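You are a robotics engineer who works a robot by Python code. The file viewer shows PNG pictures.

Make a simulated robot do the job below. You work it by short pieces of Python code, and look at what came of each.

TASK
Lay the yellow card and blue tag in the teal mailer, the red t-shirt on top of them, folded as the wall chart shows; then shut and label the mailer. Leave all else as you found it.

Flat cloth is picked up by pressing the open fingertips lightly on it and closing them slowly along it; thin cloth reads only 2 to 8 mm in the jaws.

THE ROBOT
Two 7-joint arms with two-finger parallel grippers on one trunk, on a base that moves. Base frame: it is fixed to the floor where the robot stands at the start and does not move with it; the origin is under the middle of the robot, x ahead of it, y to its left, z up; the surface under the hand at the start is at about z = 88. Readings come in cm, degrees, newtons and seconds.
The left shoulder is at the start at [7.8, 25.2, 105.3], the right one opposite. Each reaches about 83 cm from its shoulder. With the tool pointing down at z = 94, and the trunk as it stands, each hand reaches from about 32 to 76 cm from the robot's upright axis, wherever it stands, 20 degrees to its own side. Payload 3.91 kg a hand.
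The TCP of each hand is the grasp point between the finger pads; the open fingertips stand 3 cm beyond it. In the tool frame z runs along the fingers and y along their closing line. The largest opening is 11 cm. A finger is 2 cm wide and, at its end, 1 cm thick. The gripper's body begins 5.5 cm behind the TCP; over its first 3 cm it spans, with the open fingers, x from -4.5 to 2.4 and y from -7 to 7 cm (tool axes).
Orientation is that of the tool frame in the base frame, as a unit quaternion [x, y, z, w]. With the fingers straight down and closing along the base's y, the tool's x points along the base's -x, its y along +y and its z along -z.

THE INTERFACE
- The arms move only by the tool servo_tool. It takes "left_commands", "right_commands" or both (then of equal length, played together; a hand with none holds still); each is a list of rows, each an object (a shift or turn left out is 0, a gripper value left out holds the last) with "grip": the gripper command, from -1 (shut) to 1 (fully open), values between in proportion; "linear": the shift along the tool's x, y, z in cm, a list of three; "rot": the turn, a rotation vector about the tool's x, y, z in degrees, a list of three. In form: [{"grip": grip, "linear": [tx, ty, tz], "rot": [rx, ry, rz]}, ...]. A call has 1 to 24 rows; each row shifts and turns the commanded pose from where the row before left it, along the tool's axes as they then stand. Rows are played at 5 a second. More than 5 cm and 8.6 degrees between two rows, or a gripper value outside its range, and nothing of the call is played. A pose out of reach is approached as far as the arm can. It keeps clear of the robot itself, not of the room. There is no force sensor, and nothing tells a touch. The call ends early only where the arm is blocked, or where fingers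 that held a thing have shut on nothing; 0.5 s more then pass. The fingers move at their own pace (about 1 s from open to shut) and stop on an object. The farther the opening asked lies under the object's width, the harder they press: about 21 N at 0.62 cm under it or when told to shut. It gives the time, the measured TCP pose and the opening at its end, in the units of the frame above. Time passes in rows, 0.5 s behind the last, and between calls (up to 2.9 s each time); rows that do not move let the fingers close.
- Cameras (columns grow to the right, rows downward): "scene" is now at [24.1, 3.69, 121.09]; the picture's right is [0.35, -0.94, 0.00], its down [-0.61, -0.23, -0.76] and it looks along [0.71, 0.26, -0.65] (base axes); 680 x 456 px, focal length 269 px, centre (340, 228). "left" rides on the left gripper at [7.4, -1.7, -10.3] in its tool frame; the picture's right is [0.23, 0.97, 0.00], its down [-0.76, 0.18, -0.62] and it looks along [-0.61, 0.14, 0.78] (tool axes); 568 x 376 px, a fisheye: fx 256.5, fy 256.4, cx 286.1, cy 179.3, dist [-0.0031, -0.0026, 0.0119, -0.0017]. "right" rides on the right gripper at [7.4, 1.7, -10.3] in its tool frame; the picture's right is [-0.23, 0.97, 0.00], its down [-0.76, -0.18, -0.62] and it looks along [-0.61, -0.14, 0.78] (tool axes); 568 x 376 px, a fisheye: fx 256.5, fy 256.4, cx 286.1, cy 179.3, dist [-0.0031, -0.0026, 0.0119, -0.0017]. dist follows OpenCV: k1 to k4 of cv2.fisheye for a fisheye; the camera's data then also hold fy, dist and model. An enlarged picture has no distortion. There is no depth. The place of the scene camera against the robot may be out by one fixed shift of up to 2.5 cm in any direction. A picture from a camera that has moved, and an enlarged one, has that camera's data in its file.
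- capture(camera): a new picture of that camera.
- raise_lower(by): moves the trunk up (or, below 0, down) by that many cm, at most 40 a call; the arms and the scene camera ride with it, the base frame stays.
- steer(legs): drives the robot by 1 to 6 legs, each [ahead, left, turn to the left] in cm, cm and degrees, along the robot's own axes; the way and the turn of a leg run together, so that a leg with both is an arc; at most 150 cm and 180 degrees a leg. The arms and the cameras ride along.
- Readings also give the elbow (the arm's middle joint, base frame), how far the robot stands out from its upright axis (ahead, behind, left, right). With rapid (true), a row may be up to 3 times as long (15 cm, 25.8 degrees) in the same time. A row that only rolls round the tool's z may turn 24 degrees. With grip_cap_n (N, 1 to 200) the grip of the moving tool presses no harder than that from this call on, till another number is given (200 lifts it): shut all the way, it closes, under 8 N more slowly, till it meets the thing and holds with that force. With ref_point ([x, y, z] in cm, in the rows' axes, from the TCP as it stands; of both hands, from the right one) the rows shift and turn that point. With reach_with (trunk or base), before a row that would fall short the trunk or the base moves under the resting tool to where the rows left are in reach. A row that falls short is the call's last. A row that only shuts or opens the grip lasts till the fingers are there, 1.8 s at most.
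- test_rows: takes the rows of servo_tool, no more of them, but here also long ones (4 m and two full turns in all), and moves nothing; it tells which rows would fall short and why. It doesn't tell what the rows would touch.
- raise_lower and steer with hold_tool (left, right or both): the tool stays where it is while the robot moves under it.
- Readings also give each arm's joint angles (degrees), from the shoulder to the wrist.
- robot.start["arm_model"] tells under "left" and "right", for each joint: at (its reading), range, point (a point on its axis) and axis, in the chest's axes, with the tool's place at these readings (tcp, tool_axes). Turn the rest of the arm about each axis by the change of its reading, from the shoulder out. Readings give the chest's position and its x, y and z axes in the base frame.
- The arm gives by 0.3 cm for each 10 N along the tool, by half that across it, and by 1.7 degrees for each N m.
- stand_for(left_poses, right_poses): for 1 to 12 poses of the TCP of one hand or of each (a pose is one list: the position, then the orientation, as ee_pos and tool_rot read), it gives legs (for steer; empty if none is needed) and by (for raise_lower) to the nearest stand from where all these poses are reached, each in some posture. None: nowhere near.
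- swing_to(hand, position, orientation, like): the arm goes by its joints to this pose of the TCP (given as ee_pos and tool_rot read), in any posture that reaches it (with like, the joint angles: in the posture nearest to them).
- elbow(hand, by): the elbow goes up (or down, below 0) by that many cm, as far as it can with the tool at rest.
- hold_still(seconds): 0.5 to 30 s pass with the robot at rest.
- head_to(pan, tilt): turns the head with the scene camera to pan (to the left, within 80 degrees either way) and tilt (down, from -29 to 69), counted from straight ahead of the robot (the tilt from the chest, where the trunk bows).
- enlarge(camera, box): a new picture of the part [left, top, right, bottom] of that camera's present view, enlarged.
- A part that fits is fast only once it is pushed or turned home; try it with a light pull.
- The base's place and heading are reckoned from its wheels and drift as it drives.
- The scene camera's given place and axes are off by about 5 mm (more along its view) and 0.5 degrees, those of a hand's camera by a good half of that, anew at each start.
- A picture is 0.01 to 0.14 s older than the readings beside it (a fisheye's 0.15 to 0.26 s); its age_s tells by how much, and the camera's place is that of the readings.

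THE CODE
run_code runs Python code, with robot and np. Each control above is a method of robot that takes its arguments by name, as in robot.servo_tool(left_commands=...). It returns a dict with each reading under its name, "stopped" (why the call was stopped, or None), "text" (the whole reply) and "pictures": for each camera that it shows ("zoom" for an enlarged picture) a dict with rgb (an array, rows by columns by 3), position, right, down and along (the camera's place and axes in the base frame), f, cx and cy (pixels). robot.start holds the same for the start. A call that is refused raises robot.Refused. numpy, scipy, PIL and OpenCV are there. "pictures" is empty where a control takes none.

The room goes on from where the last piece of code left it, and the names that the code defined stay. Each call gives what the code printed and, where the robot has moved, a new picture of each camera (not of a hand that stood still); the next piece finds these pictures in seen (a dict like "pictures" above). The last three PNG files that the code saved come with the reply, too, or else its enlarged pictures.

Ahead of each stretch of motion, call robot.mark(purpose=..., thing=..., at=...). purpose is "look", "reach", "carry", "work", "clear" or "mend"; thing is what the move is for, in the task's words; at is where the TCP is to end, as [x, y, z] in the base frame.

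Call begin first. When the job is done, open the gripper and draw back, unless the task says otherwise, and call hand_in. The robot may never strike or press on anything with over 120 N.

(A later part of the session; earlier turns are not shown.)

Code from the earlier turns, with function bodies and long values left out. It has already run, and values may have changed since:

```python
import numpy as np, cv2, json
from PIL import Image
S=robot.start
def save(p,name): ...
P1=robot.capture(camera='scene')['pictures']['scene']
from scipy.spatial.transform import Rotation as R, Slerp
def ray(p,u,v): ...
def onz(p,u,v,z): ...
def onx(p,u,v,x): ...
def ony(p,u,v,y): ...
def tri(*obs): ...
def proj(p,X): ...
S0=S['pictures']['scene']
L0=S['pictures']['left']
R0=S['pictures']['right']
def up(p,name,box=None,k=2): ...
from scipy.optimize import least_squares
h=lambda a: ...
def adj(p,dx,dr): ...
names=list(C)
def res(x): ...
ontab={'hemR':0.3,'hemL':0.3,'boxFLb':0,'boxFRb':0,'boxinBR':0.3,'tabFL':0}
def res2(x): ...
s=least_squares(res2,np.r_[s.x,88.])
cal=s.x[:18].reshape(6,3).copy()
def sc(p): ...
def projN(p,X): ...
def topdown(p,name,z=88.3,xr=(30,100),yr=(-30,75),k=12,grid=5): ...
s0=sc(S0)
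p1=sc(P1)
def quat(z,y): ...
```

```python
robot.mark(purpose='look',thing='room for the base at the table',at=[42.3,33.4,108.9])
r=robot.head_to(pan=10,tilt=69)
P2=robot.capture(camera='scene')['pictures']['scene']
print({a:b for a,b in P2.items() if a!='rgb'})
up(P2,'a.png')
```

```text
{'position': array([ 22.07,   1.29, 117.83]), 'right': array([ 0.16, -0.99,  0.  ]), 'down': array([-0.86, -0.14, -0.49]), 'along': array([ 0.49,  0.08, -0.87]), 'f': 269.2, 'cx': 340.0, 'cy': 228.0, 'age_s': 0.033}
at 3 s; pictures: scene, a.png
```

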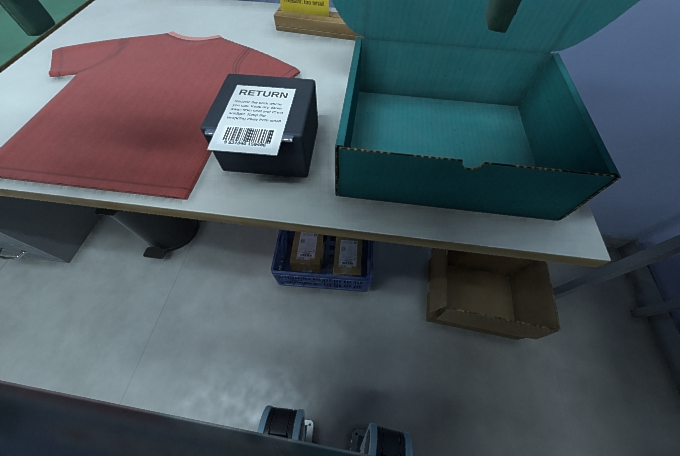

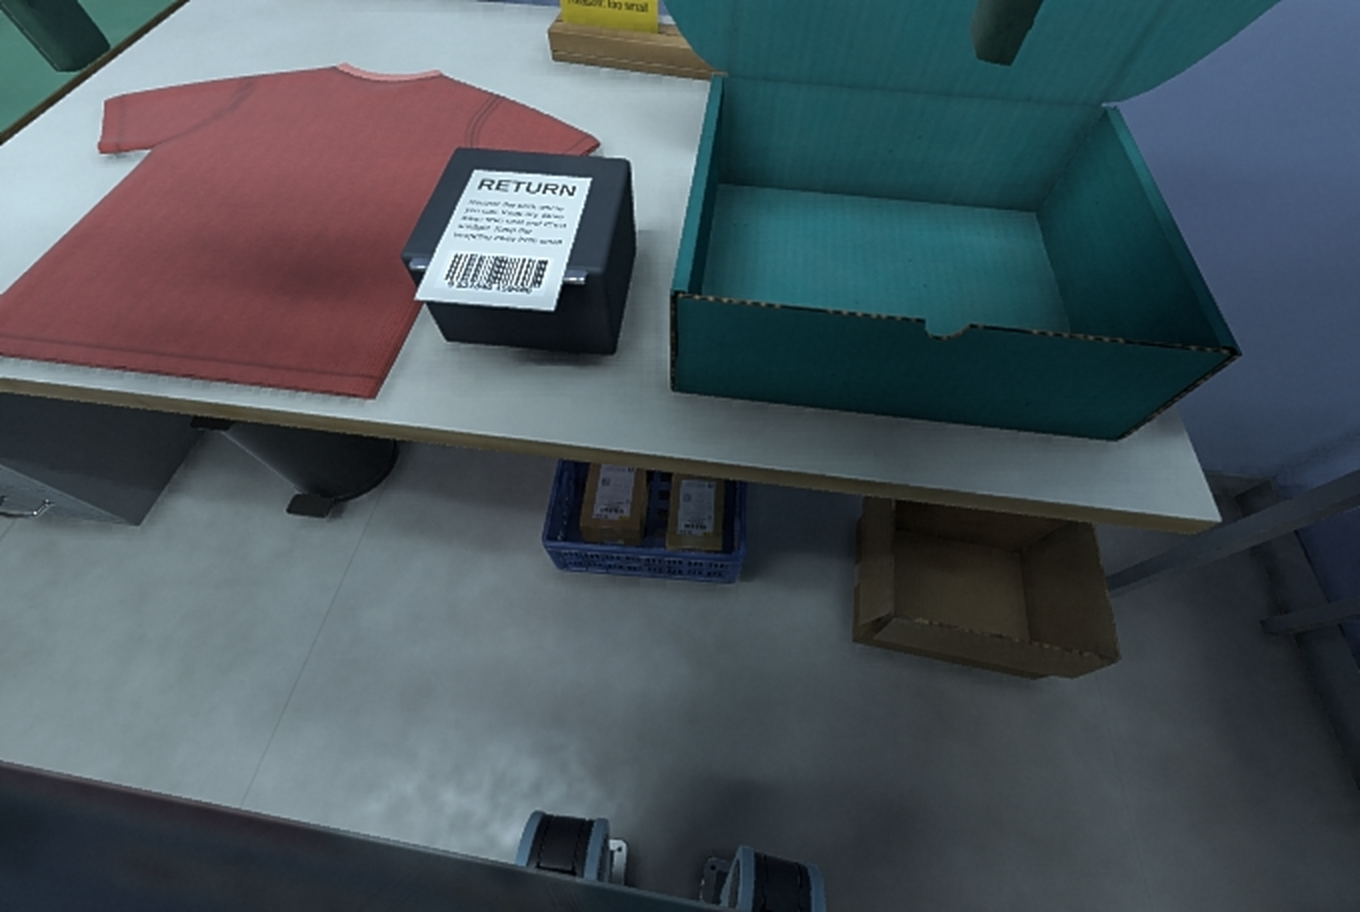

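```python
p2=sc(P2)
print('rack',onz(p2,*h((552,58)),88.2),onz(p2,*h((712,78)),88.2))
print('box',onz(p2,*h((672,390)),88.2),onz(p2,*h((1119,441)),88.2),onz(p2,*h((674,291)),96.5),onz(p2,*h((1241,353)),96.5),onz(p2,*h((712,76)),96.5),onz(p2,*h((1116,107)),96.5))
print('inner',onz(p2,*h((718,184)),88.45),onz(p2,*h((1037,211)),88.45))
ST=dict(S)
def upd(r):
    global ST
    for k,v in r.items():
        if k not in('pictures',): ST[k]=v
    return r
def pose(hand): return np.array(ST[hand+'_ee_pos'],float),R.from_quat(ST[hand+'_tool_rot'])
def Q(z,y): return R.from_quat(quat(z,y))
def Qx(z,x):
    z=np.array(z,float);z/=np.linalg.norm(z);x=np.array(x,float);x-=z*(x@z);x/=np.linalg.norm(x)
    return R.from_matrix(np.c_[x,np.cross(z,x),z])
GR={'left':1.0,'right':1.0}
def g(w): return float(np.clip(w/5.5-1,-1,1))   # opening cm -> command
def rows_from(hand,seq,start=None):
    p,q=start or pose(hand);out=[]
    for (pn,qn,gr) in seq:
        d={'linear':[float(a) for a in q.inv().apply(np.array(pn)-p)],'rot':[float(a) for a in np.degrees((q.inv()*qn).as_rotvec())]}
        if gr is not None:d['grip']=float(gr)
        out.append(d);p,q=np.array(pn,float),qn
    return out
def dense(hand,wps,start=None,blend=0.0,M=60):
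    p,q=start or pose(hand);P=[p];Qs=[q];G=[GR[hand]]
    for w in wps:
        P.append(np.array(w[0],float) if w[0] is not None else P[-1]);Qs.append(w[1] if len(w)>1 and w[1] is not None else Qs[-1]);G.append(w[2] if len(w)>2 and w[2] is not None else G[-1])
    return np.array(P),R.concatenate(Qs),np.array(G)
def plan(left=None,right=None,v=4.0,w=7.0,blend=3.0,n=None,starts={}):
    """waypoints [(pos,rot,grip)], same count for both hands; returns pose sequences, corners rounded, eased ends"""
    H={k:dense(k,x,starts.get(k)) for k,x in(('left',left),('right',right)) if x}
    m=len(next(iter(H.values()))[0])
    T=[0]
    for i in range(1,m):
        c=max(max(np.linalg.norm(P[i]-P[i-1])/v,np.degrees((Qs[i-1].inv()*Qs[i]).magnitude())/w) for P,Qs,G in H.values())
        T.append(T[-1]+max(c,0.05))
    T=np.array(T);tot=T[-1]
    N=n or max(1,int(np.ceil(tot+(1.0 if tot>1.5 else 0))))
    u=np.arange(1,N+1)/N
    a=min(0.5,1.0/N) if N>2 else 0
    if a>0:
        vm=1/(1-a);s=np.where(u<a,vm*u*u/(2*a),np.where(u>1-a,1-vm*(1-u)**2/(2*a),vm*(u-a/2)))
    else:s=u
    ts=s*tot;out={}
    for k,(P,Qs,G) in H.items():
        sl=Slerp(T,Qs);seq=[]
        for t in ts:
            b=min(blend/v,t,tot-t);tt=np.clip(t+np.linspace(-b,b,9),0,tot)
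            pp=np.array([np.interp(tt,T,P[:,j]).mean() for j in range(3)])
            seq.append((pp,sl(tt).mean(),float(np.interp(t,T,G))))
        out[k]=seq
    return out
def brief(r):
    print('t',r.get('time_s'),'stopped',r.get('stopped'))
    for k in('left','right'):print(' ',k,r[k+'_ee_pos'],r[k+'_tool_rot'],'w',r[k+'_grip_width'],'elb',r[k+'_elbow'],'j',r[k+'_joint angles'])
    print('  base',r['robot x, y, heading'],'chest',r['chest position'])
def test(seqs):
    N=len(next(iter(seqs.values())))
    st=int(np.ceil(N/24));idx=list(range(N-1,-1,-st))[::-1]
    r=robot.test_rows(**{k+'_commands':rows_from(k,[s[i] for i in idx]) for k,s in seqs.items()})
    print('TEST',N,'rows:',r['text'].split('\nat ')[0])
def play(seqs,show=True,**kw):
    rows={k:rows_from(k,s) for k,s in seqs.items()}
    N=len(next(iter(rows.values())));nch=int(np.ceil(N/24));sz=int(np.ceil(N/nch))
    for i in range(0,N,sz):
        r=upd(robot.servo_tool(**{k+'_commands':x[i:i+sz] for k,x in rows.items()},**kw))
        if r['stopped']:print('STOPPED',r['text']);break
    for k,s in seqs.items():
        if s[-1][2] is not None:GR[k]=s[-1][2]
        p,q=pose(k);print(k,'err',(p-s[-1][0]).round(2),round(np.degrees((q.inv()*s[-1][1]).magnitude()),1))
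    if show:brief(r)
    return r
def go(left=None,right=None,v=4.0,w=7.0,blend=3.0,n=None,**kw): return play(plan(left,right,v,w,blend,n),**kw)
s30,c30=0.5,0.866
poses=[[87.5,20,96.5,*quat([0,0,-1],[1,0,0])],[87.5,20,102,*quat([0,0,-1],[1,0,0])],[86.8,9,96.5,*quat([0,0,-1],[1,0,0])],[86.8,9,102,*quat([0,0,-1],[1,0,0])],[55,-12,95,*quat([0,-s30,-c30],[0,1,0])],[55,-5,95,*quat([0,-s30,-c30],[0,1,0])],[55,-5,106,*quat([0,-s30,-c30],[0,1,0])]]
print(robot.stand_for(left_poses=poses)['text'])
poses=[[87.5,20,96.5,*quat([0,-s30,-c30],[1,0,0])],[87.5,20,102,*quat([0,-s30,-c30],[1,0,0])],[86.8,9,96.5,*quat([0,-s30,-c30],[1,0,0])],[86.8,9,102,*quat([0,-s30,-c30],[1,0,0])]]+poses[4:]
print(robot.stand_for(left_poses=poses)['text'])
```

```text
rack [85.82 25.06 88.2 ] [84.67  7.59 88.2 ]
box [44.04  5.21 88.2 ] [ 44.61 -23.4   88.2 ] [44.35  5.13 96.5 ] [ 44.69 -23.6   96.5 ] [67.03  5.9  96.5 ] [ 67.78 -23.11  96.5 ]
inner [66.42  4.81 88.45] [ 67.26 -22.1   88.45]
legs: [[22.5, 7.5, 0.0], [0.0, 0.0, -30.0]]
by: 10.0
legs: [[22.5, 0.0, 0.0], [0.0, 0.0, -15.0]]
by: 0.0
at 3 s; pictures: scene
```

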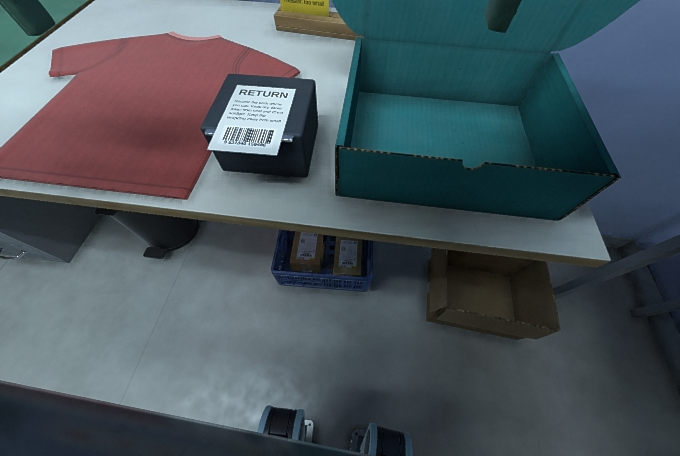

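```python
AM=S['arm_model']
def chest(st=None):
    st=st or ST
    return np.array(st['chest position'],float),np.array(st['chest axes'],float).T
def fk(hand,j,ch=None):
    m=AM[hand];c,A=ch or chest()
    T=np.eye(4);pts=[]
    for i in range(7):
        pt=np.array(m['point'][i]);ax=np.array(m['axis'][i]);ax=ax/np.linalg.norm(ax)
        pts.append(T[:3,:3]@pt+T[:3,3])
        Rm=R.from_rotvec(ax*np.radians(j[i]-m['at'][i])).as_matrix()
        Ti=np.eye(4);Ti[:3,:3]=Rm;Ti[:3,3]=pt-Rm@pt;T=T@Ti
    tcp=T[:3,:3]@np.array(m['tcp'])+T[:3,3];ax=T[:3,:3]@np.array(m['tool_axes']).T
    return A@tcp+c,R.from_matrix(A@ax),np.array(pts)@A.T+c
print(fk('left',ST['left_joint angles'])[0],fk('left',ST['left_joint angles'])[1].as_quat(),fk('left',ST['left_joint angles'])[2])
def ik(hand,p,q,j0,ch=None,wt=0.002):
    rg=np.array(AM[hand]['range']);j0=np.clip(np.array(j0,float),rg[:,0]+1,rg[:,1]-1)
    def f(j):
        a,b,_=fk(hand,j,ch);return np.r_[a-p,np.degrees((b.inv()*q).as_rotvec())*0.3,wt*(j-j0)]
    s=least_squares(f,j0,bounds=(rg[:,0],rg[:,1]));return s.x,np.linalg.norm(s.fun[:6])
def chest_at(x,y,hd,dz=0):
    Rz=R.from_euler('z',hd,degrees=True).as_matrix();c,A=chest(S)
    return Rz@(c+[0.25,-0.07,dz])+[x,y,0],Rz@A
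def reach_from(stand,**kw):
    x,y,hd=stand[:3];dz=stand[3] if len(stand)>3 else 0
    bx,by,bh=ST['robot x, y, heading']
    Rr=R.from_euler('z',bh-hd,degrees=True)
    a={k+'_poses':[[*(Rr.apply(np.array(p,float)-[x,y,dz])+[bx,by,0]),*(Rr*q).as_quat()] for p,q in v] for k,v in kw.items()}
    r=robot.stand_for(**a);return r.get('legs'),r.get('by')
for tl in (0,20,30):
  zt=[0,-np.sin(np.radians(tl)),-np.cos(np.radians(tl))]
  ps=[([88,20,96.5],Q(zt,[1,0,0])),([88,20,101],Q(zt,[1,0,0])),([87.3,9,96.5],Q(zt,[1,0,0])),([87.3,9,101],Q(zt,[1,0,0])),([55,-12,95],Q([0,-.5,-.866],[0,1,0])),([55,-5,104],Q([0,-.5,-.866],[0,1,0]))]
  for stand in [(15,10,-30),(18,10,-30),(18,15,-30),(20,15,-20),(20,10,-20),(15,20,-45),(20,20,-30)]:
    print(tl,stand,reach_from(stand,left=ps))
```

```text
[ 42.33  33.41 108.91] [ 0.  1. -0. -0.] [[  7.85  18.2  105.29]
 [  7.85  25.2  105.29]
 [  9.77  33.17 110.98]
 [ 16.92  50.63 124.97]
 [ 26.04  46.42 127.16]
 [ 42.39  33.44 127.91]
 [ 42.37  33.43 122.4 ]]
0 (15, 10, -30) ([[7.5, 0.0, 0.0]], 0.0)
0 (18, 10, -30) ([[7.5, 0.0, 0.0]], 0.0)
0 (18, 15, -30) ([[7.5, 0.0, 0.0]], 0.0)
0 (20, 15, -20) ([[7.5, 0.0, 0.0]], 0.0)
0 (20, 10, -20) ([[7.5, -7.5, 0.0]], 0.0)
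0 (15, 20, -45) ([[7.5, 0.0, 0.0]], 0.0)
0 (20, 20, -30) ([[7.5, 0.0, 0.0]], 0.0)
20 (15, 10, -30) ([[7.5, 0.0, 0.0]], 0.0)
20 (18, 10, -30) ([[7.5, 0.0, 0.0]], 0.0)
20 (18, 15, -30) ([[7.5, 0.0, 0.0]], 0.0)
20 (20, 15, -20) ([[7.5, 0.0, 0.0]], 0.0)
20 (20, 10, -20) ([[0.0, 0.0, -15.0]], 0.0)
20 (15, 20, -45) ([[0.0, 7.5, 0.0]], 0.0)
20 (20, 20, -30) ([[7.5, 0.0, 0.0]], 0.0)
30 (15, 10, -30) ([[7.5, 0.0, 0.0]], 0.0)
30 (18, 10, -30) ([], 0.0)
30 (18, 15, -30) ([[7.5, 0.0, 0.0]], 0.0)
30 (20, 15, -20) ([[7.5, 0.0, 0.0]], 0.0)
30 (20, 10, -20) ([[0.0, 0.0, -15.0]], 0.0)
30 (15, 20, -45) ([], 0.0)
30 (20, 20, -30) ([[7.5, 0.0, 0.0]], 0.0)
at 3 s; pictures: scene
```

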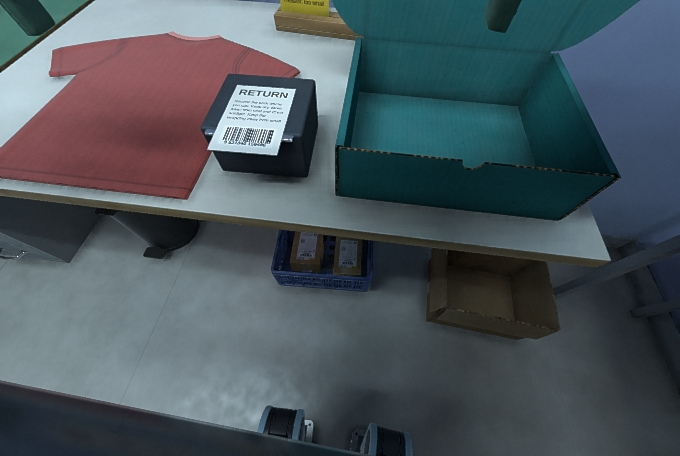

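```python
def tl_(t,hd=-90):
    return [np.sin(np.radians(t))*np.cos(np.radians(hd)),np.sin(np.radians(t))*np.sin(np.radians(hd)),-np.cos(np.radians(t))]
for stand in [(20,10,-30),(22,10,-30),(22,12,-35),(20,15,-45)]:
  for tl in (0,25):
    ch=chest_at(*stand);j=S['left_joint angles']
    ps=[([88,20,101],Q(tl_(tl),[1,0,0])),([88,20,96.5],Q(tl_(tl),[1,0,0])),([87.3,9,101],Q(tl_(tl),[1,0,0])),([87.3,9,96.5],Q(tl_(tl),[1,0,0])),([55,-5,104],Q(tl_(30),[0,1,0])),([55,-12,95],Q(tl_(30),[0,1,0]))]
    print(stand,tl,reach_from(stand,left=ps))
    for p,q in ps:
        j,e=ik('left',np.array(p),q,j,ch);pts=fk('left',j,ch)[2]
        print('   ',p,j.round(0),round(e,2),'elb',pts[3].round(0),'d',np.linalg.norm(pts[5]-pts[1]).round(1))
```

```text
(20, 10, -30) 0 ([[0.0, 0.0, -15.0]], 0.0)
    [88, 20, 101] [ -8. 127.  42.  85. 117. -87. -40.] 0.0 elb [ 66.  42. 120.] d 51.2
    [88, 20, 96.5] [-12. 125.  41.  88. 115. -82. -39.] 0.0 elb [ 67.  42. 119.] d 50.1
    [87.3, 9, 101] [-16. 141.  47.  79. 123. -84. -34.] 0.0 elb [ 68.  33. 122.] d 53.3
    [87.3, 9, 96.5] [-19. 140.  46.  82. 121. -78. -32.] 0.0 elb [ 69.  33. 120.] d 52.3
    [55, -5, 104] [  1. 147.  62. 132. 120. -41. 116.] 0.01 elb [ 62.  33. 130.] d 31.7
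    [55, -12, 95] [-47. 147.  90. 129.  81. -60. 131.] 2.3 elb [ 73.  27. 111.] d 33.0
(20, 10, -30) 25 ([], 0.0)
    [88, 20, 101] [ -8. 113.  46.  88. 126. -76. -47.] 0.0 elb [ 64.  48. 116.] d 50.1
    [88, 20, 96.5] [-11. 112.  44.  91. 124. -70. -48.] 0.0 elb [ 65.  48. 114.] d 49.2
    [87.3, 9, 101] [-15. 128.  49.  87. 130. -67. -39.] 0.0 elb [ 67.  41. 119.] d 50.6
    [87.3, 9, 96.5] [-18. 126.  48.  90. 128. -61. -39.] 0.0 elb [ 68.  41. 117.] d 49.6
    [55, -5, 104] [  1. 147.  62. 132. 120. -41. 116.] 0.01 elb [ 62.  33. 130.] d 31.7
    [55, -12, 95] [-47. 147.  90. 129.  81. -60. 131.] 2.3 elb [ 73.  27. 111.] d 33.0
(22, 10, -30) 0 ([], 0.0)
    [88, 20, 101] [ -6. 125.  42.  91. 117. -87. -37.] 0.0 elb [ 67.  43. 120.] d 49.3
    [88, 20, 96.5] [ -9. 123.  40.  94. 114. -82. -36.] 0.0 elb [ 68.  43. 119.] d 48.2
    [87.3, 9, 101] [-14. 140.  47.  84. 123. -83. -30.] 0.0 elb [ 70.  34. 122.] d 51.5
    [87.3, 9, 96.5] [-17. 139.  46.  87. 120. -78. -29.] 0.0 elb [ 71.  34. 121.] d 50.4
    [55, -5, 104] [ -2. 147.  68. 134. 116. -44. 123.] 0.01 elb [ 65.  33. 129.] d 30.8
    [55, -12, 95] [-46. 147.  90. 132.  80. -59. 134.] 3.07 elb [ 75.  27. 111.] d 31.7
(22, 10, -30) 25 ([], 0.0)
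    [88, 20, 101] [ -4. 111.  44.  94. 124. -76. -43.] 0.0 elb [ 65.  49. 115.] d 48.2
    [88, 20, 96.5] [ -8. 109.  42.  96. 122. -70. -44.] 0.0 elb [ 66.  49. 114.] d 47.2
    [87.3, 9, 101] [-12. 126.  48.  92. 129. -65. -36.] 0.0 elb [ 69.  42. 119.] d 48.7
    [87.3, 9, 96.5] [-16. 125.  46.  95. 126. -60. -36.] 0.0 elb [ 69.  42. 117.] d 47.7
    [55, -5, 104] [ -2. 147.  68. 134. 116. -44. 123.] 0.01 elb [ 65.  33. 129.] d 30.8
    [55, -12, 95] [-46. 147.  90. 132.  80. -59. 134.] 3.07 elb [ 75.  27. 111.] d 31.7
(22, 12, -35) 0 ([], 0.0)
    [88, 20, 101] [ -0. 119.  38.  94. 114. -89. -33.] 0.0 elb [ 69.  44. 119.] d 48.0
    [88, 20, 96.5] [ -4. 118.  36.  97. 111. -84. -32.] 0.0 elb [ 69.  45. 118.] d 46.8
    [87.3, 9, 101] [-11. 135.  44.  88. 121. -83. -27.] 0.0 elb [ 71.  35. 122.] d 50.3
    [87.3, 9, 96.5] [-14. 134.  43.  91. 119. -78. -25.] 0.0 elb [ 72.  35. 120.] d 49.2
    [55, -5, 104] [  4. 147.  62. 134. 117. -41. 125.] 0.01 elb [ 65.  32. 130.] d 30.4
    [55, -12, 95] [-46. 147.  90. 131.  79. -62. 138.] 2.04 elb [ 76.  24. 111.] d 32.0
(22, 12, -35) 25 ([], 0.0)
    [88, 20, 101] [  4. 104.  40.  97. 119. -79. -39.] 0.0 elb [ 67.  50. 113.] d 46.8
    [88, 20, 96.5] [  1. 102.  38. 100. 117. -74. -40.] 0.0 elb [ 67.  50. 111.] d 45.7
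    [87.3, 9, 101] [ -7. 121.  44.  96. 126. -66. -32.] 0.0 elb [ 70.  43. 118.] d 47.4
    [87.3, 9, 96.5] [-11. 119.  42.  99. 123. -60. -32.] 0.0 elb [ 71.  43. 117.] d 46.3
    [55, -5, 104] [  4. 147.  62. 134. 117. -41. 125.] 0.01 elb [ 65.  32. 130.] d 30.4
    [55, -12, 95] [-46. 147.  90. 131.  79. -62. 138.] 2.04 elb [ 76.  24. 111.] d 32.0
(20, 15, -45) 0 ([], 0.0)
    [88, 20, 101] [ 12. 107.  31.  96. 107. -98. -30.] 0.0 elb [ 70.  45. 115.] d 47.4
    [88, 20, 96.5] [ 10. 104.  29.  99. 104. -93. -29.] 0.0 elb [ 70.  45. 113.] d 46.2
    [87.3, 9, 101] [ -4. 124.  38.  90. 117. -87. -25.] 0.0 elb [ 72.  36. 120.] d 49.6
    [87.3, 9, 96.5] [ -7. 123.  37.  93. 114. -82. -23.] 0.0 elb [ 73.  36. 119.] d 48.5
    [55, -5, 104] [ 18. 147.  43. 136. 125. -34. 119.] 0.01 elb [ 62.  32. 133.] d 29.5
    [55, -12, 95] [-20. 147.  64. 131.  85. -48. 145.] 0.0 elb [ 72.  21. 122.] d 32.3
(20, 15, -45) 25 ([], 0.0)
    [88, 20, 101] [ 15.  89.  41.  99. 107. -93. -33.] 0.0 elb [ 69.  49. 106.] d 46.4
    [88, 20, 96.5] [ 13.  84.  39. 101. 103. -90. -34.] 0.0 elb [ 68.  49. 103.] d 45.3
    [87.3, 9, 101] [ -0. 107.  43.  97. 117. -74. -27.] 0.0 elb [ 71.  43. 114.] d 46.8
    [87.3, 9, 96.5] [ -4. 105.  41. 100. 114. -68. -27.] 0.0 elb [ 72.  44. 113.] d 45.7
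    [55, -5, 104] [ 18. 147.  43. 136. 125. -34. 119.] 0.01 elb [ 62.  32. 133.] d 29.5
    [55, -12, 95] [-20. 147.  64. 131.  85. -48. 145.] 0.0 elb [ 72.  21. 122.] d 32.3
at 3 s; pictures: scene
```

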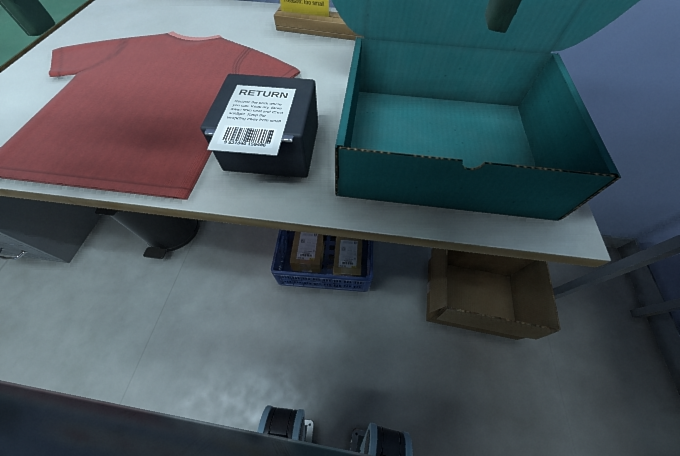

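```python
def margin(hand,j):
    rg=np.array(AM[hand]['range']);return np.minimum(j-rg[:,0],rg[:,1]-j).min()
for stand in [(14,0,-30),(14,5,-30),(12,5,-40),(16,0,-25),(16,-3,-20),(18,0,-20),(12,0,-40),(14,5,-40)]:
  for tl in (20,):
    ch=chest_at(*stand);j=S['left_joint angles']
    ps=[([88,20,101],Q(tl_(tl),[1,0,0])),([87.3,9,101],Q(tl_(tl),[1,0,0])),([55,-5,104],Q(tl_(30),[0,1,0])),([55,-11,95],Q(tl_(30),[0,1,0]))]
    print(stand,tl,reach_from(stand,left=ps))
    for p,q in ps:
        j,e=ik('left',np.array(p),q,j,ch);pts=fk('left',j,ch)[2]
        print('   ',p,j.round(0),round(e,2),'elb',pts[3].round(0),'d',np.linalg.norm(pts[5]-pts[1]).round(1))
```

```text
(14, 0, -30) 20 ([[0.0, 15.0, 0.0]], 0.0)
    [88, 20, 101] [-11. 115.  44.  67. 125. -86. -65.] 0.0 elb [ 59.  37. 115.] d 56.8
    [87.3, 9, 101] [-16. 125.  47.  72. 129. -78. -54.] 0.0 elb [ 61.  32. 117.] d 55.5
    [55, -5, 104] [ 31. 147.  21. 136. 158. -32.  63.] 0.0 elb [ 45.  31. 134.] d 29.4
    [55, -11, 95] [  3. 147.  36. 136. 110. -23. 108.] 0.01 elb [ 56.  24. 129.] d 29.4
(14, 5, -30) 20 ([[7.5, 0.0, 0.0]], 0.0)
    [88, 20, 101] [-14. 119.  47.  69. 127. -83. -60.] 0.0 elb [ 60.  40. 116.] d 56.2
    [87.3, 9, 101] [-19. 130.  49.  70. 130. -76. -51.] 0.0 elb [ 62.  34. 118.] d 55.9
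    [55, -5, 104] [ 19. 147.  35. 131. 145. -33.  80.] 0.01 elb [ 50.  32. 133.] d 32.0
    [55, -11, 95] [-12. 147.  52. 129. 101. -34. 118.] 0.0 elb [ 61.  26. 125.] d 32.9
(12, 5, -40) 20 ([[0.0, 7.5, 0.0]], 0.0)
    [88, 20, 101] [  3. 105.  37.  70. 117. -90. -59.] 0.0 elb [ 60.  39. 113.] d 55.8
    [87.3, 9, 101] [ -7. 116.  40.  74. 125. -80. -50.] 0.0 elb [ 62.  34. 116.] d 54.8
    [55, -5, 104] [ 35. 147.  13. 136. 155. -31.  68.] 0.0 elb [ 47.  31. 134.] d 29.5
    [55, -11, 95] [  9. 147.  26. 136. 111. -20. 109.] 0.01 elb [ 56.  23. 130.] d 29.8
(16, 0, -25) 20 ([[0.0, 7.5, 0.0], [0.0, 0.0, -15.0]], 0.0)
    [88, 20, 101] [-15. 120.  48.  69. 128. -84. -63.] 0.0 elb [ 59.  38. 116.] d 56.2
    [87.3, 9, 101] [-19. 130.  50.  73. 131. -77. -53.] 0.0 elb [ 62.  33. 118.] d 55.2
    [55, -5, 104] [ 24. 147.  32. 135. 153. -32.  70.] 0.0 elb [ 48.  32. 133.] d 29.9
    [55, -11, 95] [ -8. 147.  51. 135. 102. -31. 116.] 0.0 elb [ 59.  25. 126.] d 30.3
(16, -3, -20) 20 ([[7.5, 7.5, 0.0]], 0.0)
    [88, 20, 101] [-22. 127.  52.  62. 130. -85. -69.] 0.0 elb [ 59.  35. 116.] d 58.1
    [87.3, 9, 101] [-24. 135.  54.  67. 132. -78. -57.] 0.0 elb [ 60.  31. 118.] d 56.8
    [55, -5, 104] [ 22. 147.  33. 134. 156. -33.  63.] 0.0 elb [ 45.  31. 133.] d 30.5
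    [55, -11, 95] [-10. 147.  52. 134. 105. -31. 108.] 0.0 elb [ 57.  26. 126.] d 30.5
(18, 0, -20) 20 ([[7.5, 7.5, 0.0]], 10.0)
    [88, 20, 101] [-19. 125.  52.  70. 129. -82. -62.] 0.0 elb [ 60.  39. 117.] d 55.8
    [87.3, 9, 101] [-22. 136.  54.  73. 132. -75. -52.] 0.0 elb [ 62.  33. 119.] d 55.1
    [55, -5, 104] [ 15. 147.  44. 134. 145. -33.  80.] 0.01 elb [ 50.  33. 132.] d 30.5
    [55, -11, 95] [-25. 147.  71. 133.  94. -45. 121.] 0.0 elb [ 64.  27. 120.] d 31.1
(12, 0, -40) 20 ([[0.0, 7.5, 0.0]], 0.0)
    [88, 20, 101] [  9. 101.  35.  67. 113. -95. -64.] 0.0 elb [ 59.  35. 111.] d 56.7
    [87.3, 9, 101] [ -1. 110.  37.  74. 122. -84. -53.] 0.0 elb [ 61.  31. 115.] d 54.7
    [55, -5, 104] [ 46. 147.   1. 141. 161. -34.  56.] 0.0 elb [ 43.  30. 133.] d 27.3
    [55, -11, 95] [ 19. 147.  13. 142. 124. -15.  92.] 0.01 elb [ 53.  21. 132.] d 26.6
(14, 5, -40) 20 ([[0.0, 7.5, 0.0]], 0.0)
    [88, 20, 101] [  9. 101.  36.  77. 114. -92. -55.] 0.0 elb [ 61.  40. 112.] d 53.9
    [87.3, 9, 101] [ -3. 113.  39.  80. 122. -80. -46.] 0.0 elb [ 64.  35. 116.] d 52.8
    [55, -5, 104] [ 36. 147.  16. 139. 154. -31.  73.] 0.0 elb [ 49.  32. 134.] d 28.1
    [55, -11, 95] [  8. 147.  29. 138. 104. -21. 120.] 0.01 elb [ 58.  23. 130.] d 28.4
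at 3 s; pictures: scene
```

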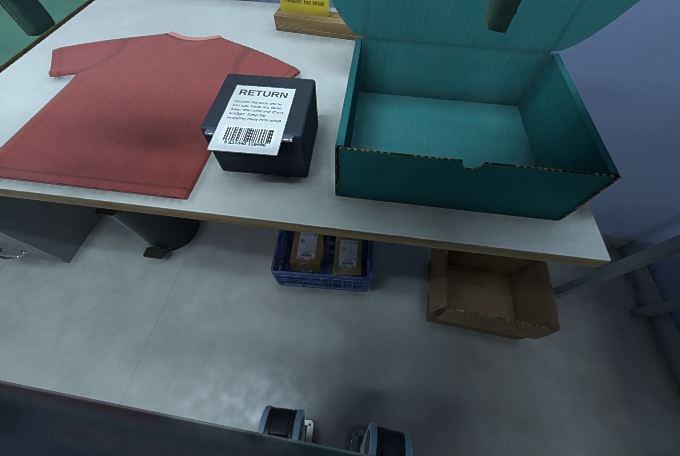

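```python
def ride(stand,hand):
    bx,by,bh=ST['robot x, y, heading'];p,q=pose(hand);Rr=R.from_euler('z',stand[2]-bh,degrees=True)
    return Rr.apply(p-[bx,by,0])+[stand[0],stand[1],0],Rr*q
for stand in [(10,32,-48),(12,32,-45),(12,30,-42),(13,32,-48),(14,30,-40)]:
  print(stand,ride(stand,'left')[0],ride(stand,'right')[0])
  for tl in (0,20):
    ch=chest_at(*stand);j=S['left_joint angles']
    ps=[([88,20,101],Q(tl_(tl),[1,0,0])),([87.3,9,101],Q(tl_(tl),[1,0,0])),([55,-5,104],Q(tl_(30),[0,1,0])),([55,-11,95],Q(tl_(30),[0,1,0]))]
    print(' ',tl,reach_from(stand,left=ps))
    for p,q in ps:
        j,e=ik('left',np.array(p),q,j,ch);pts=fk('left',j,ch)[2]
        print('   ',p,j.round(0),round(e,2),'elb',pts[3].round(0),'d',np.linalg.norm(pts[5]-pts[1]).round(1))
```

```text
(10, 32, -48) [ 63.32  22.88 108.9 ] [ 30.27  -6.54 112.45]
  0 ([[15.0, 0.0, 0.0]], 0.0)
    [88, 20, 101] [-22. 137.  43.  51. 122. -90. -44.] 0.0 elb [ 65.  40. 118.] d 60.3
    [87.3, 9, 101] [ -43.  147.   90.   36.   91. -100.  -39.] 1.42 elb [ 65.  32. 112.] d 62.7
    [55, -5, 104] [-47. 146. 102.  99.  89. -79. 115.] 0.0 elb [ 65.  32. 111.] d 46.2
    [55, -11, 95] [-51. 147.  90.  98.  83. -59. 116.] 2.69 elb [ 65.  31. 109.] d 46.7
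  20 ([[7.5, 7.5, 0.0]], 0.0)
    [88, 20, 101] [-18. 125.  47.  62. 127. -77. -44.] 0.0 elb [ 65.  47. 117.] d 57.9
    [87.3, 9, 101] [-29. 142.  52.  46. 133. -77. -43.] 0.0 elb [ 65.  37. 117.] d 61.3
    [55, -5, 104] [-25. 147.  74.  99. 105. -60. 113.] 0.01 elb [ 63.  34. 120.] d 46.2
    [55, -11, 95] [-51. 147.  90.  98.  83. -59. 116.] 2.69 elb [ 65.  31. 109.] d 46.7
(12, 32, -45) [ 65.72  25.68 108.9 ] [ 34.26  -5.43 112.45]
  0 ([[15.0, 0.0, 0.0]], 0.0)
    [88, 20, 101] [-22. 140.  45.  55. 123. -89. -41.] 0.0 elb [ 66.  42. 119.] d 59.6
    [87.3, 9, 101] [-43. 147.  90.  45.  93. -99. -33.] 2.0 elb [ 67.  35. 112.] d 61.4
    [55, -5, 104] [-38. 147.  90. 102.  95. -66. 117.] 1.7 elb [ 66.  35. 115.] d 44.9
    [55, -11, 95] [-52. 147.  90. 102.  80. -53. 118.] 5.17 elb [ 67.  34. 108.] d 45.0
  20 ([[7.5, 7.5, 0.0]], 0.0)
    [88, 20, 101] [-19. 128.  49.  66. 127. -75. -41.] 0.0 elb [ 66.  48. 117.] d 57.0
    [87.3, 9, 101] [-29. 144.  53.  49. 132. -75. -40.] 0.0 elb [ 66.  38. 117.] d 60.7
    [55, -5, 104] [-38. 147.  90. 102.  95. -66. 117.] 1.7 elb [ 66.  35. 115.] d 44.9
    [55, -11, 95] [-52. 147.  90. 102.  80. -53. 118.] 5.17 elb [ 67.  34. 108.] d 45.0
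(12, 30, -42) [ 65.98  26.5  108.9 ] [ 36.19  -6.21 112.45]
  0 ([[15.0, 0.0, 0.0]], 0.0)
    [88, 20, 101] [-24. 142.  46.  53. 123. -89. -43.] 0.0 elb [ 65.  41. 119.] d 59.9
    [87.3, 9, 101] [-43. 147.  90.  48.  93. -97. -32.] 2.53 elb [ 67.  36. 112.] d 60.8
    [55, -5, 104] [-38. 147.  90. 104.  95. -64. 116.] 2.19 elb [ 66.  36. 115.] d 44.1
    [55, -11, 95] [-52. 147.  90. 104.  80. -52. 117.] 5.77 elb [ 67.  35. 108.] d 44.1
  20 ([[15.0, 0.0, 0.0]], 0.0)
    [88, 20, 101] [-21. 130.  50.  64. 128. -76. -43.] 0.0 elb [ 66.  48. 117.] d 57.4
    [87.3, 9, 101] [-30. 147.  54.  48. 133. -76. -41.] 0.0 elb [ 66.  37. 117.] d 60.9
    [55, -5, 104] [-38. 147.  90. 104.  95. -64. 116.] 2.19 elb [ 66.  36. 115.] d 44.1
    [55, -11, 95] [-52. 147.  90. 104.  80. -52. 117.] 5.77 elb [ 67.  35. 108.] d 44.1
(13, 32, -48) [ 66.32  22.88 108.9 ] [ 33.27  -6.54 112.45]
  0 ([[15.0, 0.0, 0.0]], 0.0)
    [88, 20, 101] [-17. 134.  42.  63. 121. -88. -37.] 0.0 elb [ 67.  43. 119.] d 57.7
    [87.3, 9, 101] [ -42.  147.   87.   40.   95. -103.  -35.] 0.09 elb [ 68.  32. 113.] d 62.1
    [55, -5, 104] [-37. 147.  90. 103.  95. -70. 120.] 0.16 elb [ 67.  33. 116.] d 44.8
    [55, -11, 95] [-51. 147.  90. 102.  80. -58. 121.] 3.42 elb [ 68.  31. 109.] d 44.9
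  20 ([[7.5, 0.0, 0.0]], 0.0)
    [88, 20, 101] [-13. 122.  45.  73. 124. -75. -38.] 0.0 elb [ 68.  50. 117.] d 55.1
    [87.3, 9, 101] [-24. 138.  50.  59. 130. -73. -36.] 0.0 elb [ 68.  39. 118.] d 58.7
    [55, -5, 104] [-36. 147.  90. 103.  95. -70. 120.] 0.16 elb [ 67.  33. 116.] d 44.8
    [55, -11, 95] [-51. 147.  90. 102.  80. -58. 121.] 3.42 elb [ 68.  31. 109.] d 44.9
(14, 30, -40) [ 68.07  28.39 108.9 ] [ 39.44  -5.34 112.45]
  0 ([[15.0, 0.0, 0.0]], 0.0)
    [88, 20, 101] [-23. 143.  47.  58. 124. -88. -39.] 0.0 elb [ 67.  42. 119.] d 58.8
    [87.3, 9, 101] [-43. 147.  90.  55.  95. -96. -28.] 2.87 elb [ 68.  38. 112.] d 59.6
    [55, -5, 104] [-38. 147.  90. 108.  94. -59. 118.] 3.86 elb [ 68.  38. 115.] d 42.5
    [55, -11, 95] [-53. 147.  90. 108.  78. -48. 119.] 7.6 elb [ 69.  37. 107.] d 42.7
  20 ([[7.5, 0.0, 0.0]], 0.0)
    [88, 20, 101] [-21. 131.  51.  69. 128. -74. -40.] 0.0 elb [ 67.  49. 118.] d 56.2
    [87.3, 9, 101] [-31. 147.  59.  53. 128. -75. -37.] 0.0 elb [ 67.  39. 117.] d 59.9
    [55, -5, 104] [-38. 147.  90. 108.  94. -59. 118.] 3.86 elb [ 68.  38. 115.] d 42.5
    [55, -11, 95] [-53. 147.  90. 108.  78. -48. 119.] 7.6 elb [ 69.  37. 107.] d 42.7
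at 3 s; pictures: scene
```

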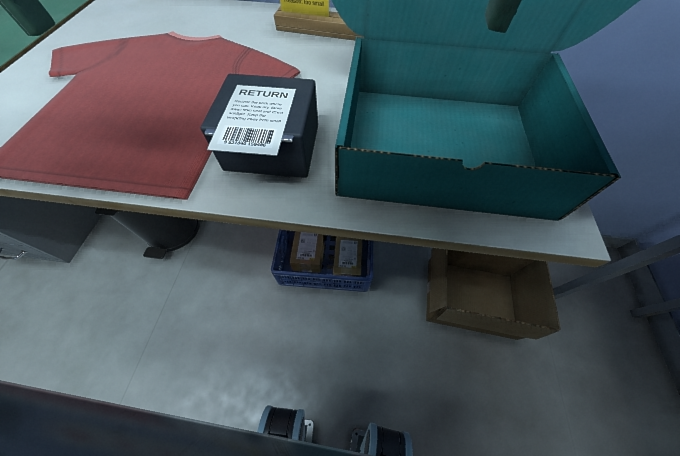

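```python
robot.mark(purpose='reach',thing='yellow card',at=[42.3,33.4,108.9])
r=upd(robot.raise_lower(by=14,hold_tool='both'))
print(r['text'])
```

```text
time_s: 5.6
left_ee_pos: [42.38, 33.42, 108.83]
left_tool_rot: [0.002, 1.0, 0.0, -0.003]
left_grip_width: 11.0
left_joint angles: [-13.0, 128.0, 30.5, 114.6, 116.5, -70.8, 40.2]
left_elbow: [18.29, 50.52, 136.8]
right_ee_pos: [41.93, -10.77, 112.27]
right_tool_rot: [-0.001, 1.0, 0.002, 0.003]
right_grip_width: 11.0
right_joint angles: [118.3, 31.4, -80.1, 110.1, -78.2, 100.5, -99.7]
right_elbow: [34.0, -40.02, 124.9]
trunk travel left (down, up): [-45.5, 5.9]
robot x, y, heading: [-0.25, 0.07, -0.2]
stands out: [48.0, 28.0, 58.0, 46.0]
chest position: [2.58, 0.01, 120.59]
chest axes: [[0.9416, 0.0, -0.3367], [0.0, 1.0, 0.0], [0.3367, 0.0, 0.9416]]
head pan, tilt: [9.2, 60.3]
at 6 s; pictures: scene
```

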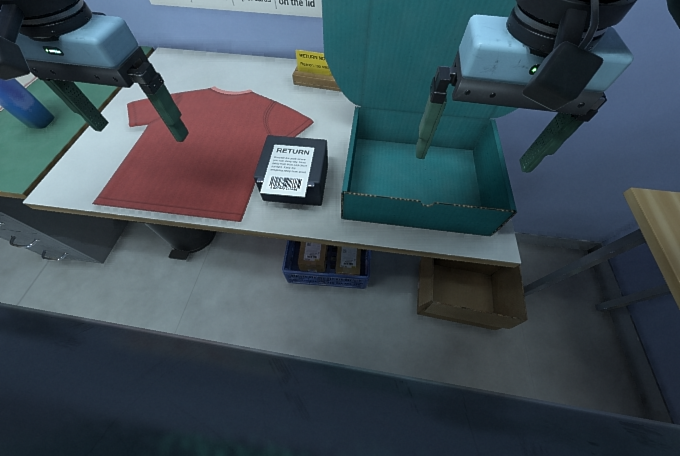

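```python
P3=seen['scene'];p3=sc(P3);print(P3['position'],P3['along'])
print('side table corner',tri((p3,626,190),(R0,*h((252,432)))))
def chest_at(x,y,hd,dz=0):
    bx,by,bh=ST['robot x, y, heading'];Rz=R.from_euler('z',hd-bh,degrees=True).as_matrix();c,A=chest()
    return Rz@(c-[bx,by,-dz])+[x,y,0],Rz@A
JN=[118,35,-80,110,-78,100,-100]
for stand in [(14,25,-45),(16,20,-35),(18,15,-30),(16,10,-35),(20,12,-20)]:
  print(stand,ride(stand,'left')[0],ride(stand,'right')[0])
  ch=chest_at(*stand)
  ps=[([88,20,101],Q(tl_(15),[1,0,0])),([87.3,9,101],Q(tl_(15),[1,0,0])),([55,-5,104],Q(tl_(30),[0,1,0])),([55,-11,95],Q(tl_(30),[0,1,0]))]
  print(' ',reach_from(stand,left=ps))
  for j in (ST['left_joint angles'],[118,35,80,110,78,100,100],[118,35,-80,110,-78,100,-100]):
    for p,q in ps:
        j,e=ik('left',np.array(p),q,j,ch);pts=fk('left',j,ch)[2]
        print('   ',p,j.round(0),round(e,2),'elb',pts[3].round(0),'d',np.linalg.norm(pts[5]-pts[1]).round(1))
    print()
```

```text
[ 15.88   1.28 133.57] [ 0.49  0.08 -0.87]
side table corner (array([ 75.04, -71.  ,  74.16]), [0.44, 0.44])
(14, 25, -45) [ 67.75  18.63 108.83] [ 36.29 -12.41 112.27]
  ([[7.5, 0.0, 0.0]], 0.0)
    [88, 20, 101] [-42. 122.  42.  73. 122. -62. -43.] 0.0 elb [ 67.  46. 127.] d 54.9
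    [87.3, 9, 101] [-50. 138.  47.  61. 128. -61. -40.] 0.0 elb [ 68.  36. 127.] d 58.2
    [55, -5, 104] [-50. 145.  67. 113.  83. -48. 128.] 0.01 elb [ 66.  32. 129.] d 40.3
    [55, -11, 95] [-66. 147.  70. 105.  70. -39. 127.] 3.36 elb [ 67.  30. 121.] d 43.8

    [88, 20, 101] [113.  -6.  96.  73.  99.  92.  67.] 0.0 elb [ 59.  16. 121.] d 54.9
    [87.3, 9, 101] [112. -10.  96.  61. 100.  88.  84.] 0.0 elb [ 56.  14. 121.] d 58.2
    [55, -5, 104] [142. -23. 147.  91.  88.  83. 164.] 11.93 elb [ 47.  12. 135.] d 49.1
    [55, -11, 95] [123. -23. 147.  67.  91.  75. 172.] 11.59 elb [ 49.  10. 125.] d 56.7

    [88, 20, 101] [ 148.   61. -147.   99.  -97.   48. -172.] 8.19 elb [ 66.  49. 129.] d 46.3
    [87.3, 9, 101] [ 136.   49. -135.   88.  -90.   47. -172.] 7.33 elb [ 67.  41. 129.] d 50.3
    [55, -5, 104] [ 134.   33. -118.  113.  -96.   44.  -52.] 0.0 elb [ 66.  32. 131.] d 40.3
    [55, -11, 95] [ 121.   22. -120.   98. -103.   38.  -50.] 0.0 elb [ 65.  25. 125.] d 46.4

(16, 20, -35) [ 70.04  23.06 108.83] [ 44.45 -12.97 112.27]
  ([[7.5, 0.0, 0.0]], 0.0)
    [88, 20, 101] [-47. 130.  48.  72. 124. -62. -46.] 0.0 elb [ 66.  45. 127.] d 55.3
    [87.3, 9, 101] [-53. 145.  52.  61. 128. -62. -42.] 0.0 elb [ 67.  36. 127.] d 58.3
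    [55, -5, 104] [-66. 147.  86. 117.  76. -59. 123.] 0.81 elb [ 67.  34. 122.] d 38.8
    [55, -11, 95] [-66. 147.  69. 112.  67. -34. 125.] 6.58 elb [ 67.  34. 121.] d 40.7

    [88, 20, 101] [112. -13.  96.  72. 100.  92.  66.] 0.0 elb [ 59.  15. 121.] d 55.3
    [87.3, 9, 101] [112. -19.  96.  61. 100.  88.  82.] 0.0 elb [ 56.  13. 121.] d 58.3
    [55, -5, 104] [137. -23. 147.  82.  86.  94. 162.] 16.26 elb [ 51.  12. 132.] d 52.4
    [55, -11, 95] [115. -23. 147.  49.  88.  84. 172.] 15.41 elb [ 53.  11. 120.] d 60.6

    [88, 20, 101] [ 145.   51. -147.   99.  -96.   41. -172.] 8.49 elb [ 64.  47. 131.] d 46.0
    [87.3, 9, 101] [ 135.   40. -134.   89.  -90.   44. -172.] 7.64 elb [ 66.  40. 129.] d 49.9
    [55, -5, 104] [ 133.   27. -116.  115.  -95.   43.  -53.] 0.0 elb [ 65.  32. 131.] d 39.4
    [55, -11, 95] [ 121.   15. -119.  101. -104.   38.  -50.] 0.0 elb [ 64.  25. 125.] d 45.4

(18, 15, -30) [ 71.57  22.75 108.83] [ 49.22 -15.37 112.27]
  ([[7.5, 0.0, 0.0]], 0.0)
    [88, 20, 101] [-46. 130.  48.  76. 123. -62. -48.] 0.0 elb [ 66.  44. 128.] d 54.3
    [87.3, 9, 101] [-51. 145.  51.  67. 126. -61. -42.] 0.0 elb [ 67.  36. 127.] d 56.6
    [55, -5, 104] [-66. 147.  86. 123.  76. -60. 124.] 0.59 elb [ 68.  33. 122.] d 35.9
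    [55, -11, 95] [-66. 147.  69. 118.  65. -35. 126.] 6.29 elb [ 68.  34. 121.] d 38.1

    [88, 20, 101] [112. -16.  95.  76. 100.  94.  61.] 0.0 elb [ 60.  13. 121.] d 54.3
    [87.3, 9, 101] [116. -23. 103.  67.  95.  86.  75.] 0.0 elb [ 57.  10. 123.] d 56.6
    [55, -5, 104] [141. -23. 147. 103.  90.  97. 139.] 18.01 elb [ 53.  11. 134.] d 44.8
    [55, -11, 95] [112. -23. 147.  45.  85.  90. 172.] 17.81 elb [ 56.   9. 118.] d 61.4

    [88, 20, 101] [ 146.   51. -147.  103.  -98.   41. -172.] 8.74 elb [ 64.  46. 131.] d 44.7
    [87.3, 9, 101] [ 138.   38. -138.   94.  -90.   41. -172.] 7.63 elb [ 66.  38. 131.] d 48.1
    [55, -5, 104] [ 135.   27. -116.  122.  -98.   42.  -50.] 0.0 elb [ 66.  31. 132.] d 36.3
    [55, -11, 95] [ 122.   15. -119.  109. -109.   38.  -45.] 0.0 elb [ 66.  24. 125.] d 42.2

(16, 10, -35) [ 70.04  13.06 108.83] [ 44.45 -22.97 112.27]
  ([[7.5, 7.5, 0.0]], 0.0)
    [88, 20, 101] [-39. 118.  41.  77. 122. -64. -54.] 0.0 elb [ 64.  42. 127.] d 53.9
    [87.3, 9, 101] [-45. 132.  45.  73. 126. -60. -45.] 0.0 elb [ 66.  34. 128.] d 54.9
    [55, -5, 104] [-52. 134.  71. 133.  78. -52. 126.] 0.01 elb [ 67.  32. 127.] d 31.3
    [55, -11, 95] [-65. 146.  68. 121.  63. -47. 132.] 0.0 elb [ 67.  25. 122.] d 37.0

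    [88, 20, 101] [113.  -5.  95.  77.  98.  95.  53.] 0.0 elb [ 62.   9. 121.] d 53.9
    [87.3, 9, 101] [113. -15.  96.  73.  99.  92.  66.] 0.0 elb [ 58.   5. 121.] d 54.9
    [55, -5, 104] [151. -23. 147. 126.  93.  87. 125.] 11.57 elb [ 48.   4. 139.] d 34.5
    [55, -11, 95] [129. -23. 147.  99.  98.  89. 136.] 14.26 elb [ 53.   1. 128.] d 46.0

    [88, 20, 101] [ 150.   66. -147.  105. -105.   51. -172.] 10.16 elb [ 62.  45. 128.] d 43.7
    [87.3, 9, 101] [ 145.   50. -147.  100.  -95.   41. -172.] 8.17 elb [ 64.  37. 131.] d 45.9
    [55, -5, 104] [ 140.   42. -123.  133. -100.   42.  -51.] 0.0 elb [ 65.  31. 132.] d 31.3
    [55, -11, 95] [ 124.   30. -122.  121. -116.   39.  -42.] 0.0 elb [ 67.  23. 126.] d 37.0

(20, 12, -20) [ 71.41  28.94 108.83] [ 56.01 -12.49 112.27]
  ([[7.5, 0.0, 0.0]], 0.0)
    [88, 20, 101] [-52. 141.  54.  70. 125. -64. -52.] 0.0 elb [ 64.  43. 127.] d 55.8
    [87.3, 9, 101] [-66. 147.  81.  69. 105. -69. -37.] 1.36 elb [ 66.  39. 122.] d 56.2
    [55, -5, 104] [-66. 147.  84. 126.  76. -50. 118.] 3.84 elb [ 66.  39. 122.] d 34.3
    [55, -11, 95] [-66. 147.  69. 123.  65. -30. 121.] 10.11 elb [ 66.  39. 121.] d 36.0

    [88, 20, 101] [113. -23.  98.  70.  98.  92.  63.] 0.0 elb [ 59.  14. 122.] d 55.8
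    [87.3, 9, 101] [129. -23. 134.  62.  71.  72.  79.] 0.0 elb [ 58.  13. 128.] d 58.0
    [55, -5, 104] [133. -23. 147.  88.  87. 105. 141.] 22.4 elb [ 57.  13. 130.] d 50.3
    [55, -11, 95] [ 95. -23. 147.  11.  81.  92. 172.] 19.71 elb [ 57.  13. 110.] d 64.3

    [88, 20, 101] [ 144.   39. -147.  101.  -97.   33. -172.] 9.11 elb [ 62.  44. 133.] d 45.4
    [87.3, 9, 101] [ 136.   28. -136.   92.  -90.   38. -172.] 8.17 elb [ 64.  38. 131.] d 48.8
    [55, -5, 104] [ 137.   18. -116.  121.  -94.   37.  -54.] 0.0 elb [ 63.  31. 134.] d 36.9
    [55, -11, 95] [ 124.    6. -119.  108. -106.   34.  -48.] 0.0 elb [ 64.  24. 127.] d 42.7
at 6 s; pictures: scene
```

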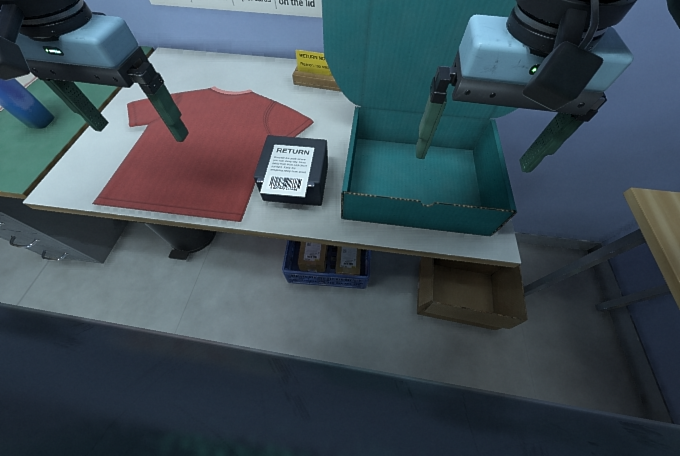

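```python
stand=(15,25,-45)
ch=chest_at(*stand)
pr=ride(stand,'right')
ps=[([79,26,106],Q(tl_(15),[1,0,0])),([88,20,101],Q(tl_(15),[1,0,0])),([88,20,96],Q(tl_(15),[1,0,0])),([87.3,9,101],Q(tl_(15),[1,0,0])),([87.3,9,96],Q(tl_(15),[1,0,0])),([70,24,106],Q(tl_(15),[1,0.5,0])),([55,15,106],Q(tl_(20),[0,1,0])),([55,-5,104],Q(tl_(30),[0,1,0])),([55,-11,95],Q(tl_(30),[0,1,0]))]
for x in ps: print(reach_from(stand,left=[x],right=[pr]))
j=[130,35,-110,100,90,-70,0]
for p,q in ps:
    j,e=ik('left',np.array(p),q,j,ch);pts=fk('left',j,ch)[2]
    print('   ',p,j.round(0),round(e,2),'elb',pts[3].round(0),'d',np.linalg.norm(pts[5]-pts[1]).round(1))
def to_now(stand,p,q):
    bx,by,bh=ST['robot x, y, heading'];Rr=R.from_euler('z',bh-stand[2],degrees=True)
    return Rr.apply(np.array(p,float)-[stand[0],stand[1],0])+[bx,by,0],Rr*q
p,q=to_now(stand,*ps[0]);print(p,q.as_quat())
j1,e=ik('left',p,q,[130,35,-110,100,90,-70,0]);print(j1,e)
j0=np.array(ST['left_joint angles'])
for t in np.linspace(0,1,9):
    a,b,pts=fk('left',j0+(j1-j0)*t);print(a.round(0),b.apply([0,0,1]).round(2),pts[3].round(0))
```

```text
([], 0.0)
([[7.5, 0.0, 0.0]], 0.0)
([[0.0, 7.5, 0.0]], 0.0)
([[7.5, 0.0, 0.0]], 0.0)
([[7.5, 0.0, 0.0]], 0.0)
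([], 0.0)
([], 0.0)
([], 0.0)
([], 0.0)
    [79, 26, 106] [ 133.   82. -109.  104.  100.  -80.  -24.] 0.0 elb [ 64.  58. 122.] d 44.0
    [88, 20, 101] [ 122.   65. -109.   77.  106.  -71.  -37.] 0.0 elb [ 68.  48. 122.] d 54.0
    [88, 20, 96] [ 116.   64. -110.   76.  106.  -65.  -38.] 0.0 elb [ 68.  48. 121.] d 54.2
    [87.3, 9, 101] [ 119.   48. -108.   65.  108.  -70.  -32.] 0.0 elb [ 69.  39. 123.] d 57.3
    [87.3, 9, 96] [ 114.   48. -108.   64.  108.  -65.  -33.] 0.0 elb [ 69.  38. 121.] d 57.5
    [70, 24, 106] [126.  85. -99. 123.  97. -81.  19.] 0.0 elb [ 63.  59. 121.] d 35.8
    [55, 15, 106] [124.  67. -97. 142.  89. -72. 121.] 0.0 elb [ 68.  50. 124.] d 26.4
    [55, -5, 104] [116.  37. -96. 114.  76. -61. 127.] 0.0 elb [ 69.  32. 123.] d 39.8
    [55, -11, 95] [ 107.   27. -100.   99.   68.  -53.  126.] 0.0 elb [ 67.  26. 118.] d 46.0
[ 44.46  45.88 106.  ] [ 0.38  0.92 -0.05  0.12]
[ 133.44   82.48 -108.56  104.36  100.24  -80.36  -23.95] 0.0006835201604998338
[ 42.  33. 109.] [-0.01 -0.   -1.  ] [ 18.  50. 137.]
[ 41.  42. 112.] [ 0.08  0.03 -1.  ] [ 12.  53. 137.]
[ 39.  48. 112.] [ 0.13 -0.   -0.99] [  6.  55. 135.]
[ 37.  52. 111.] [ 0.18 -0.07 -0.98] [  3.  57. 131.]
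[ 36.  53. 108.] [ 0.2  -0.15 -0.97] [  2.  58. 127.]
[ 37.  52. 106.] [ 0.21 -0.22 -0.95] [  3.  58. 123.]
[ 40.  49. 104.] [ 0.2  -0.27 -0.94] [  5.  59. 121.]
[ 42.  47. 104.] [ 0.19 -0.25 -0.95] [  9.  58. 120.]
[ 44.  46. 106.] [ 0.18 -0.18 -0.97] [ 11.  58. 122.]
at 6 s; pictures: scene
```

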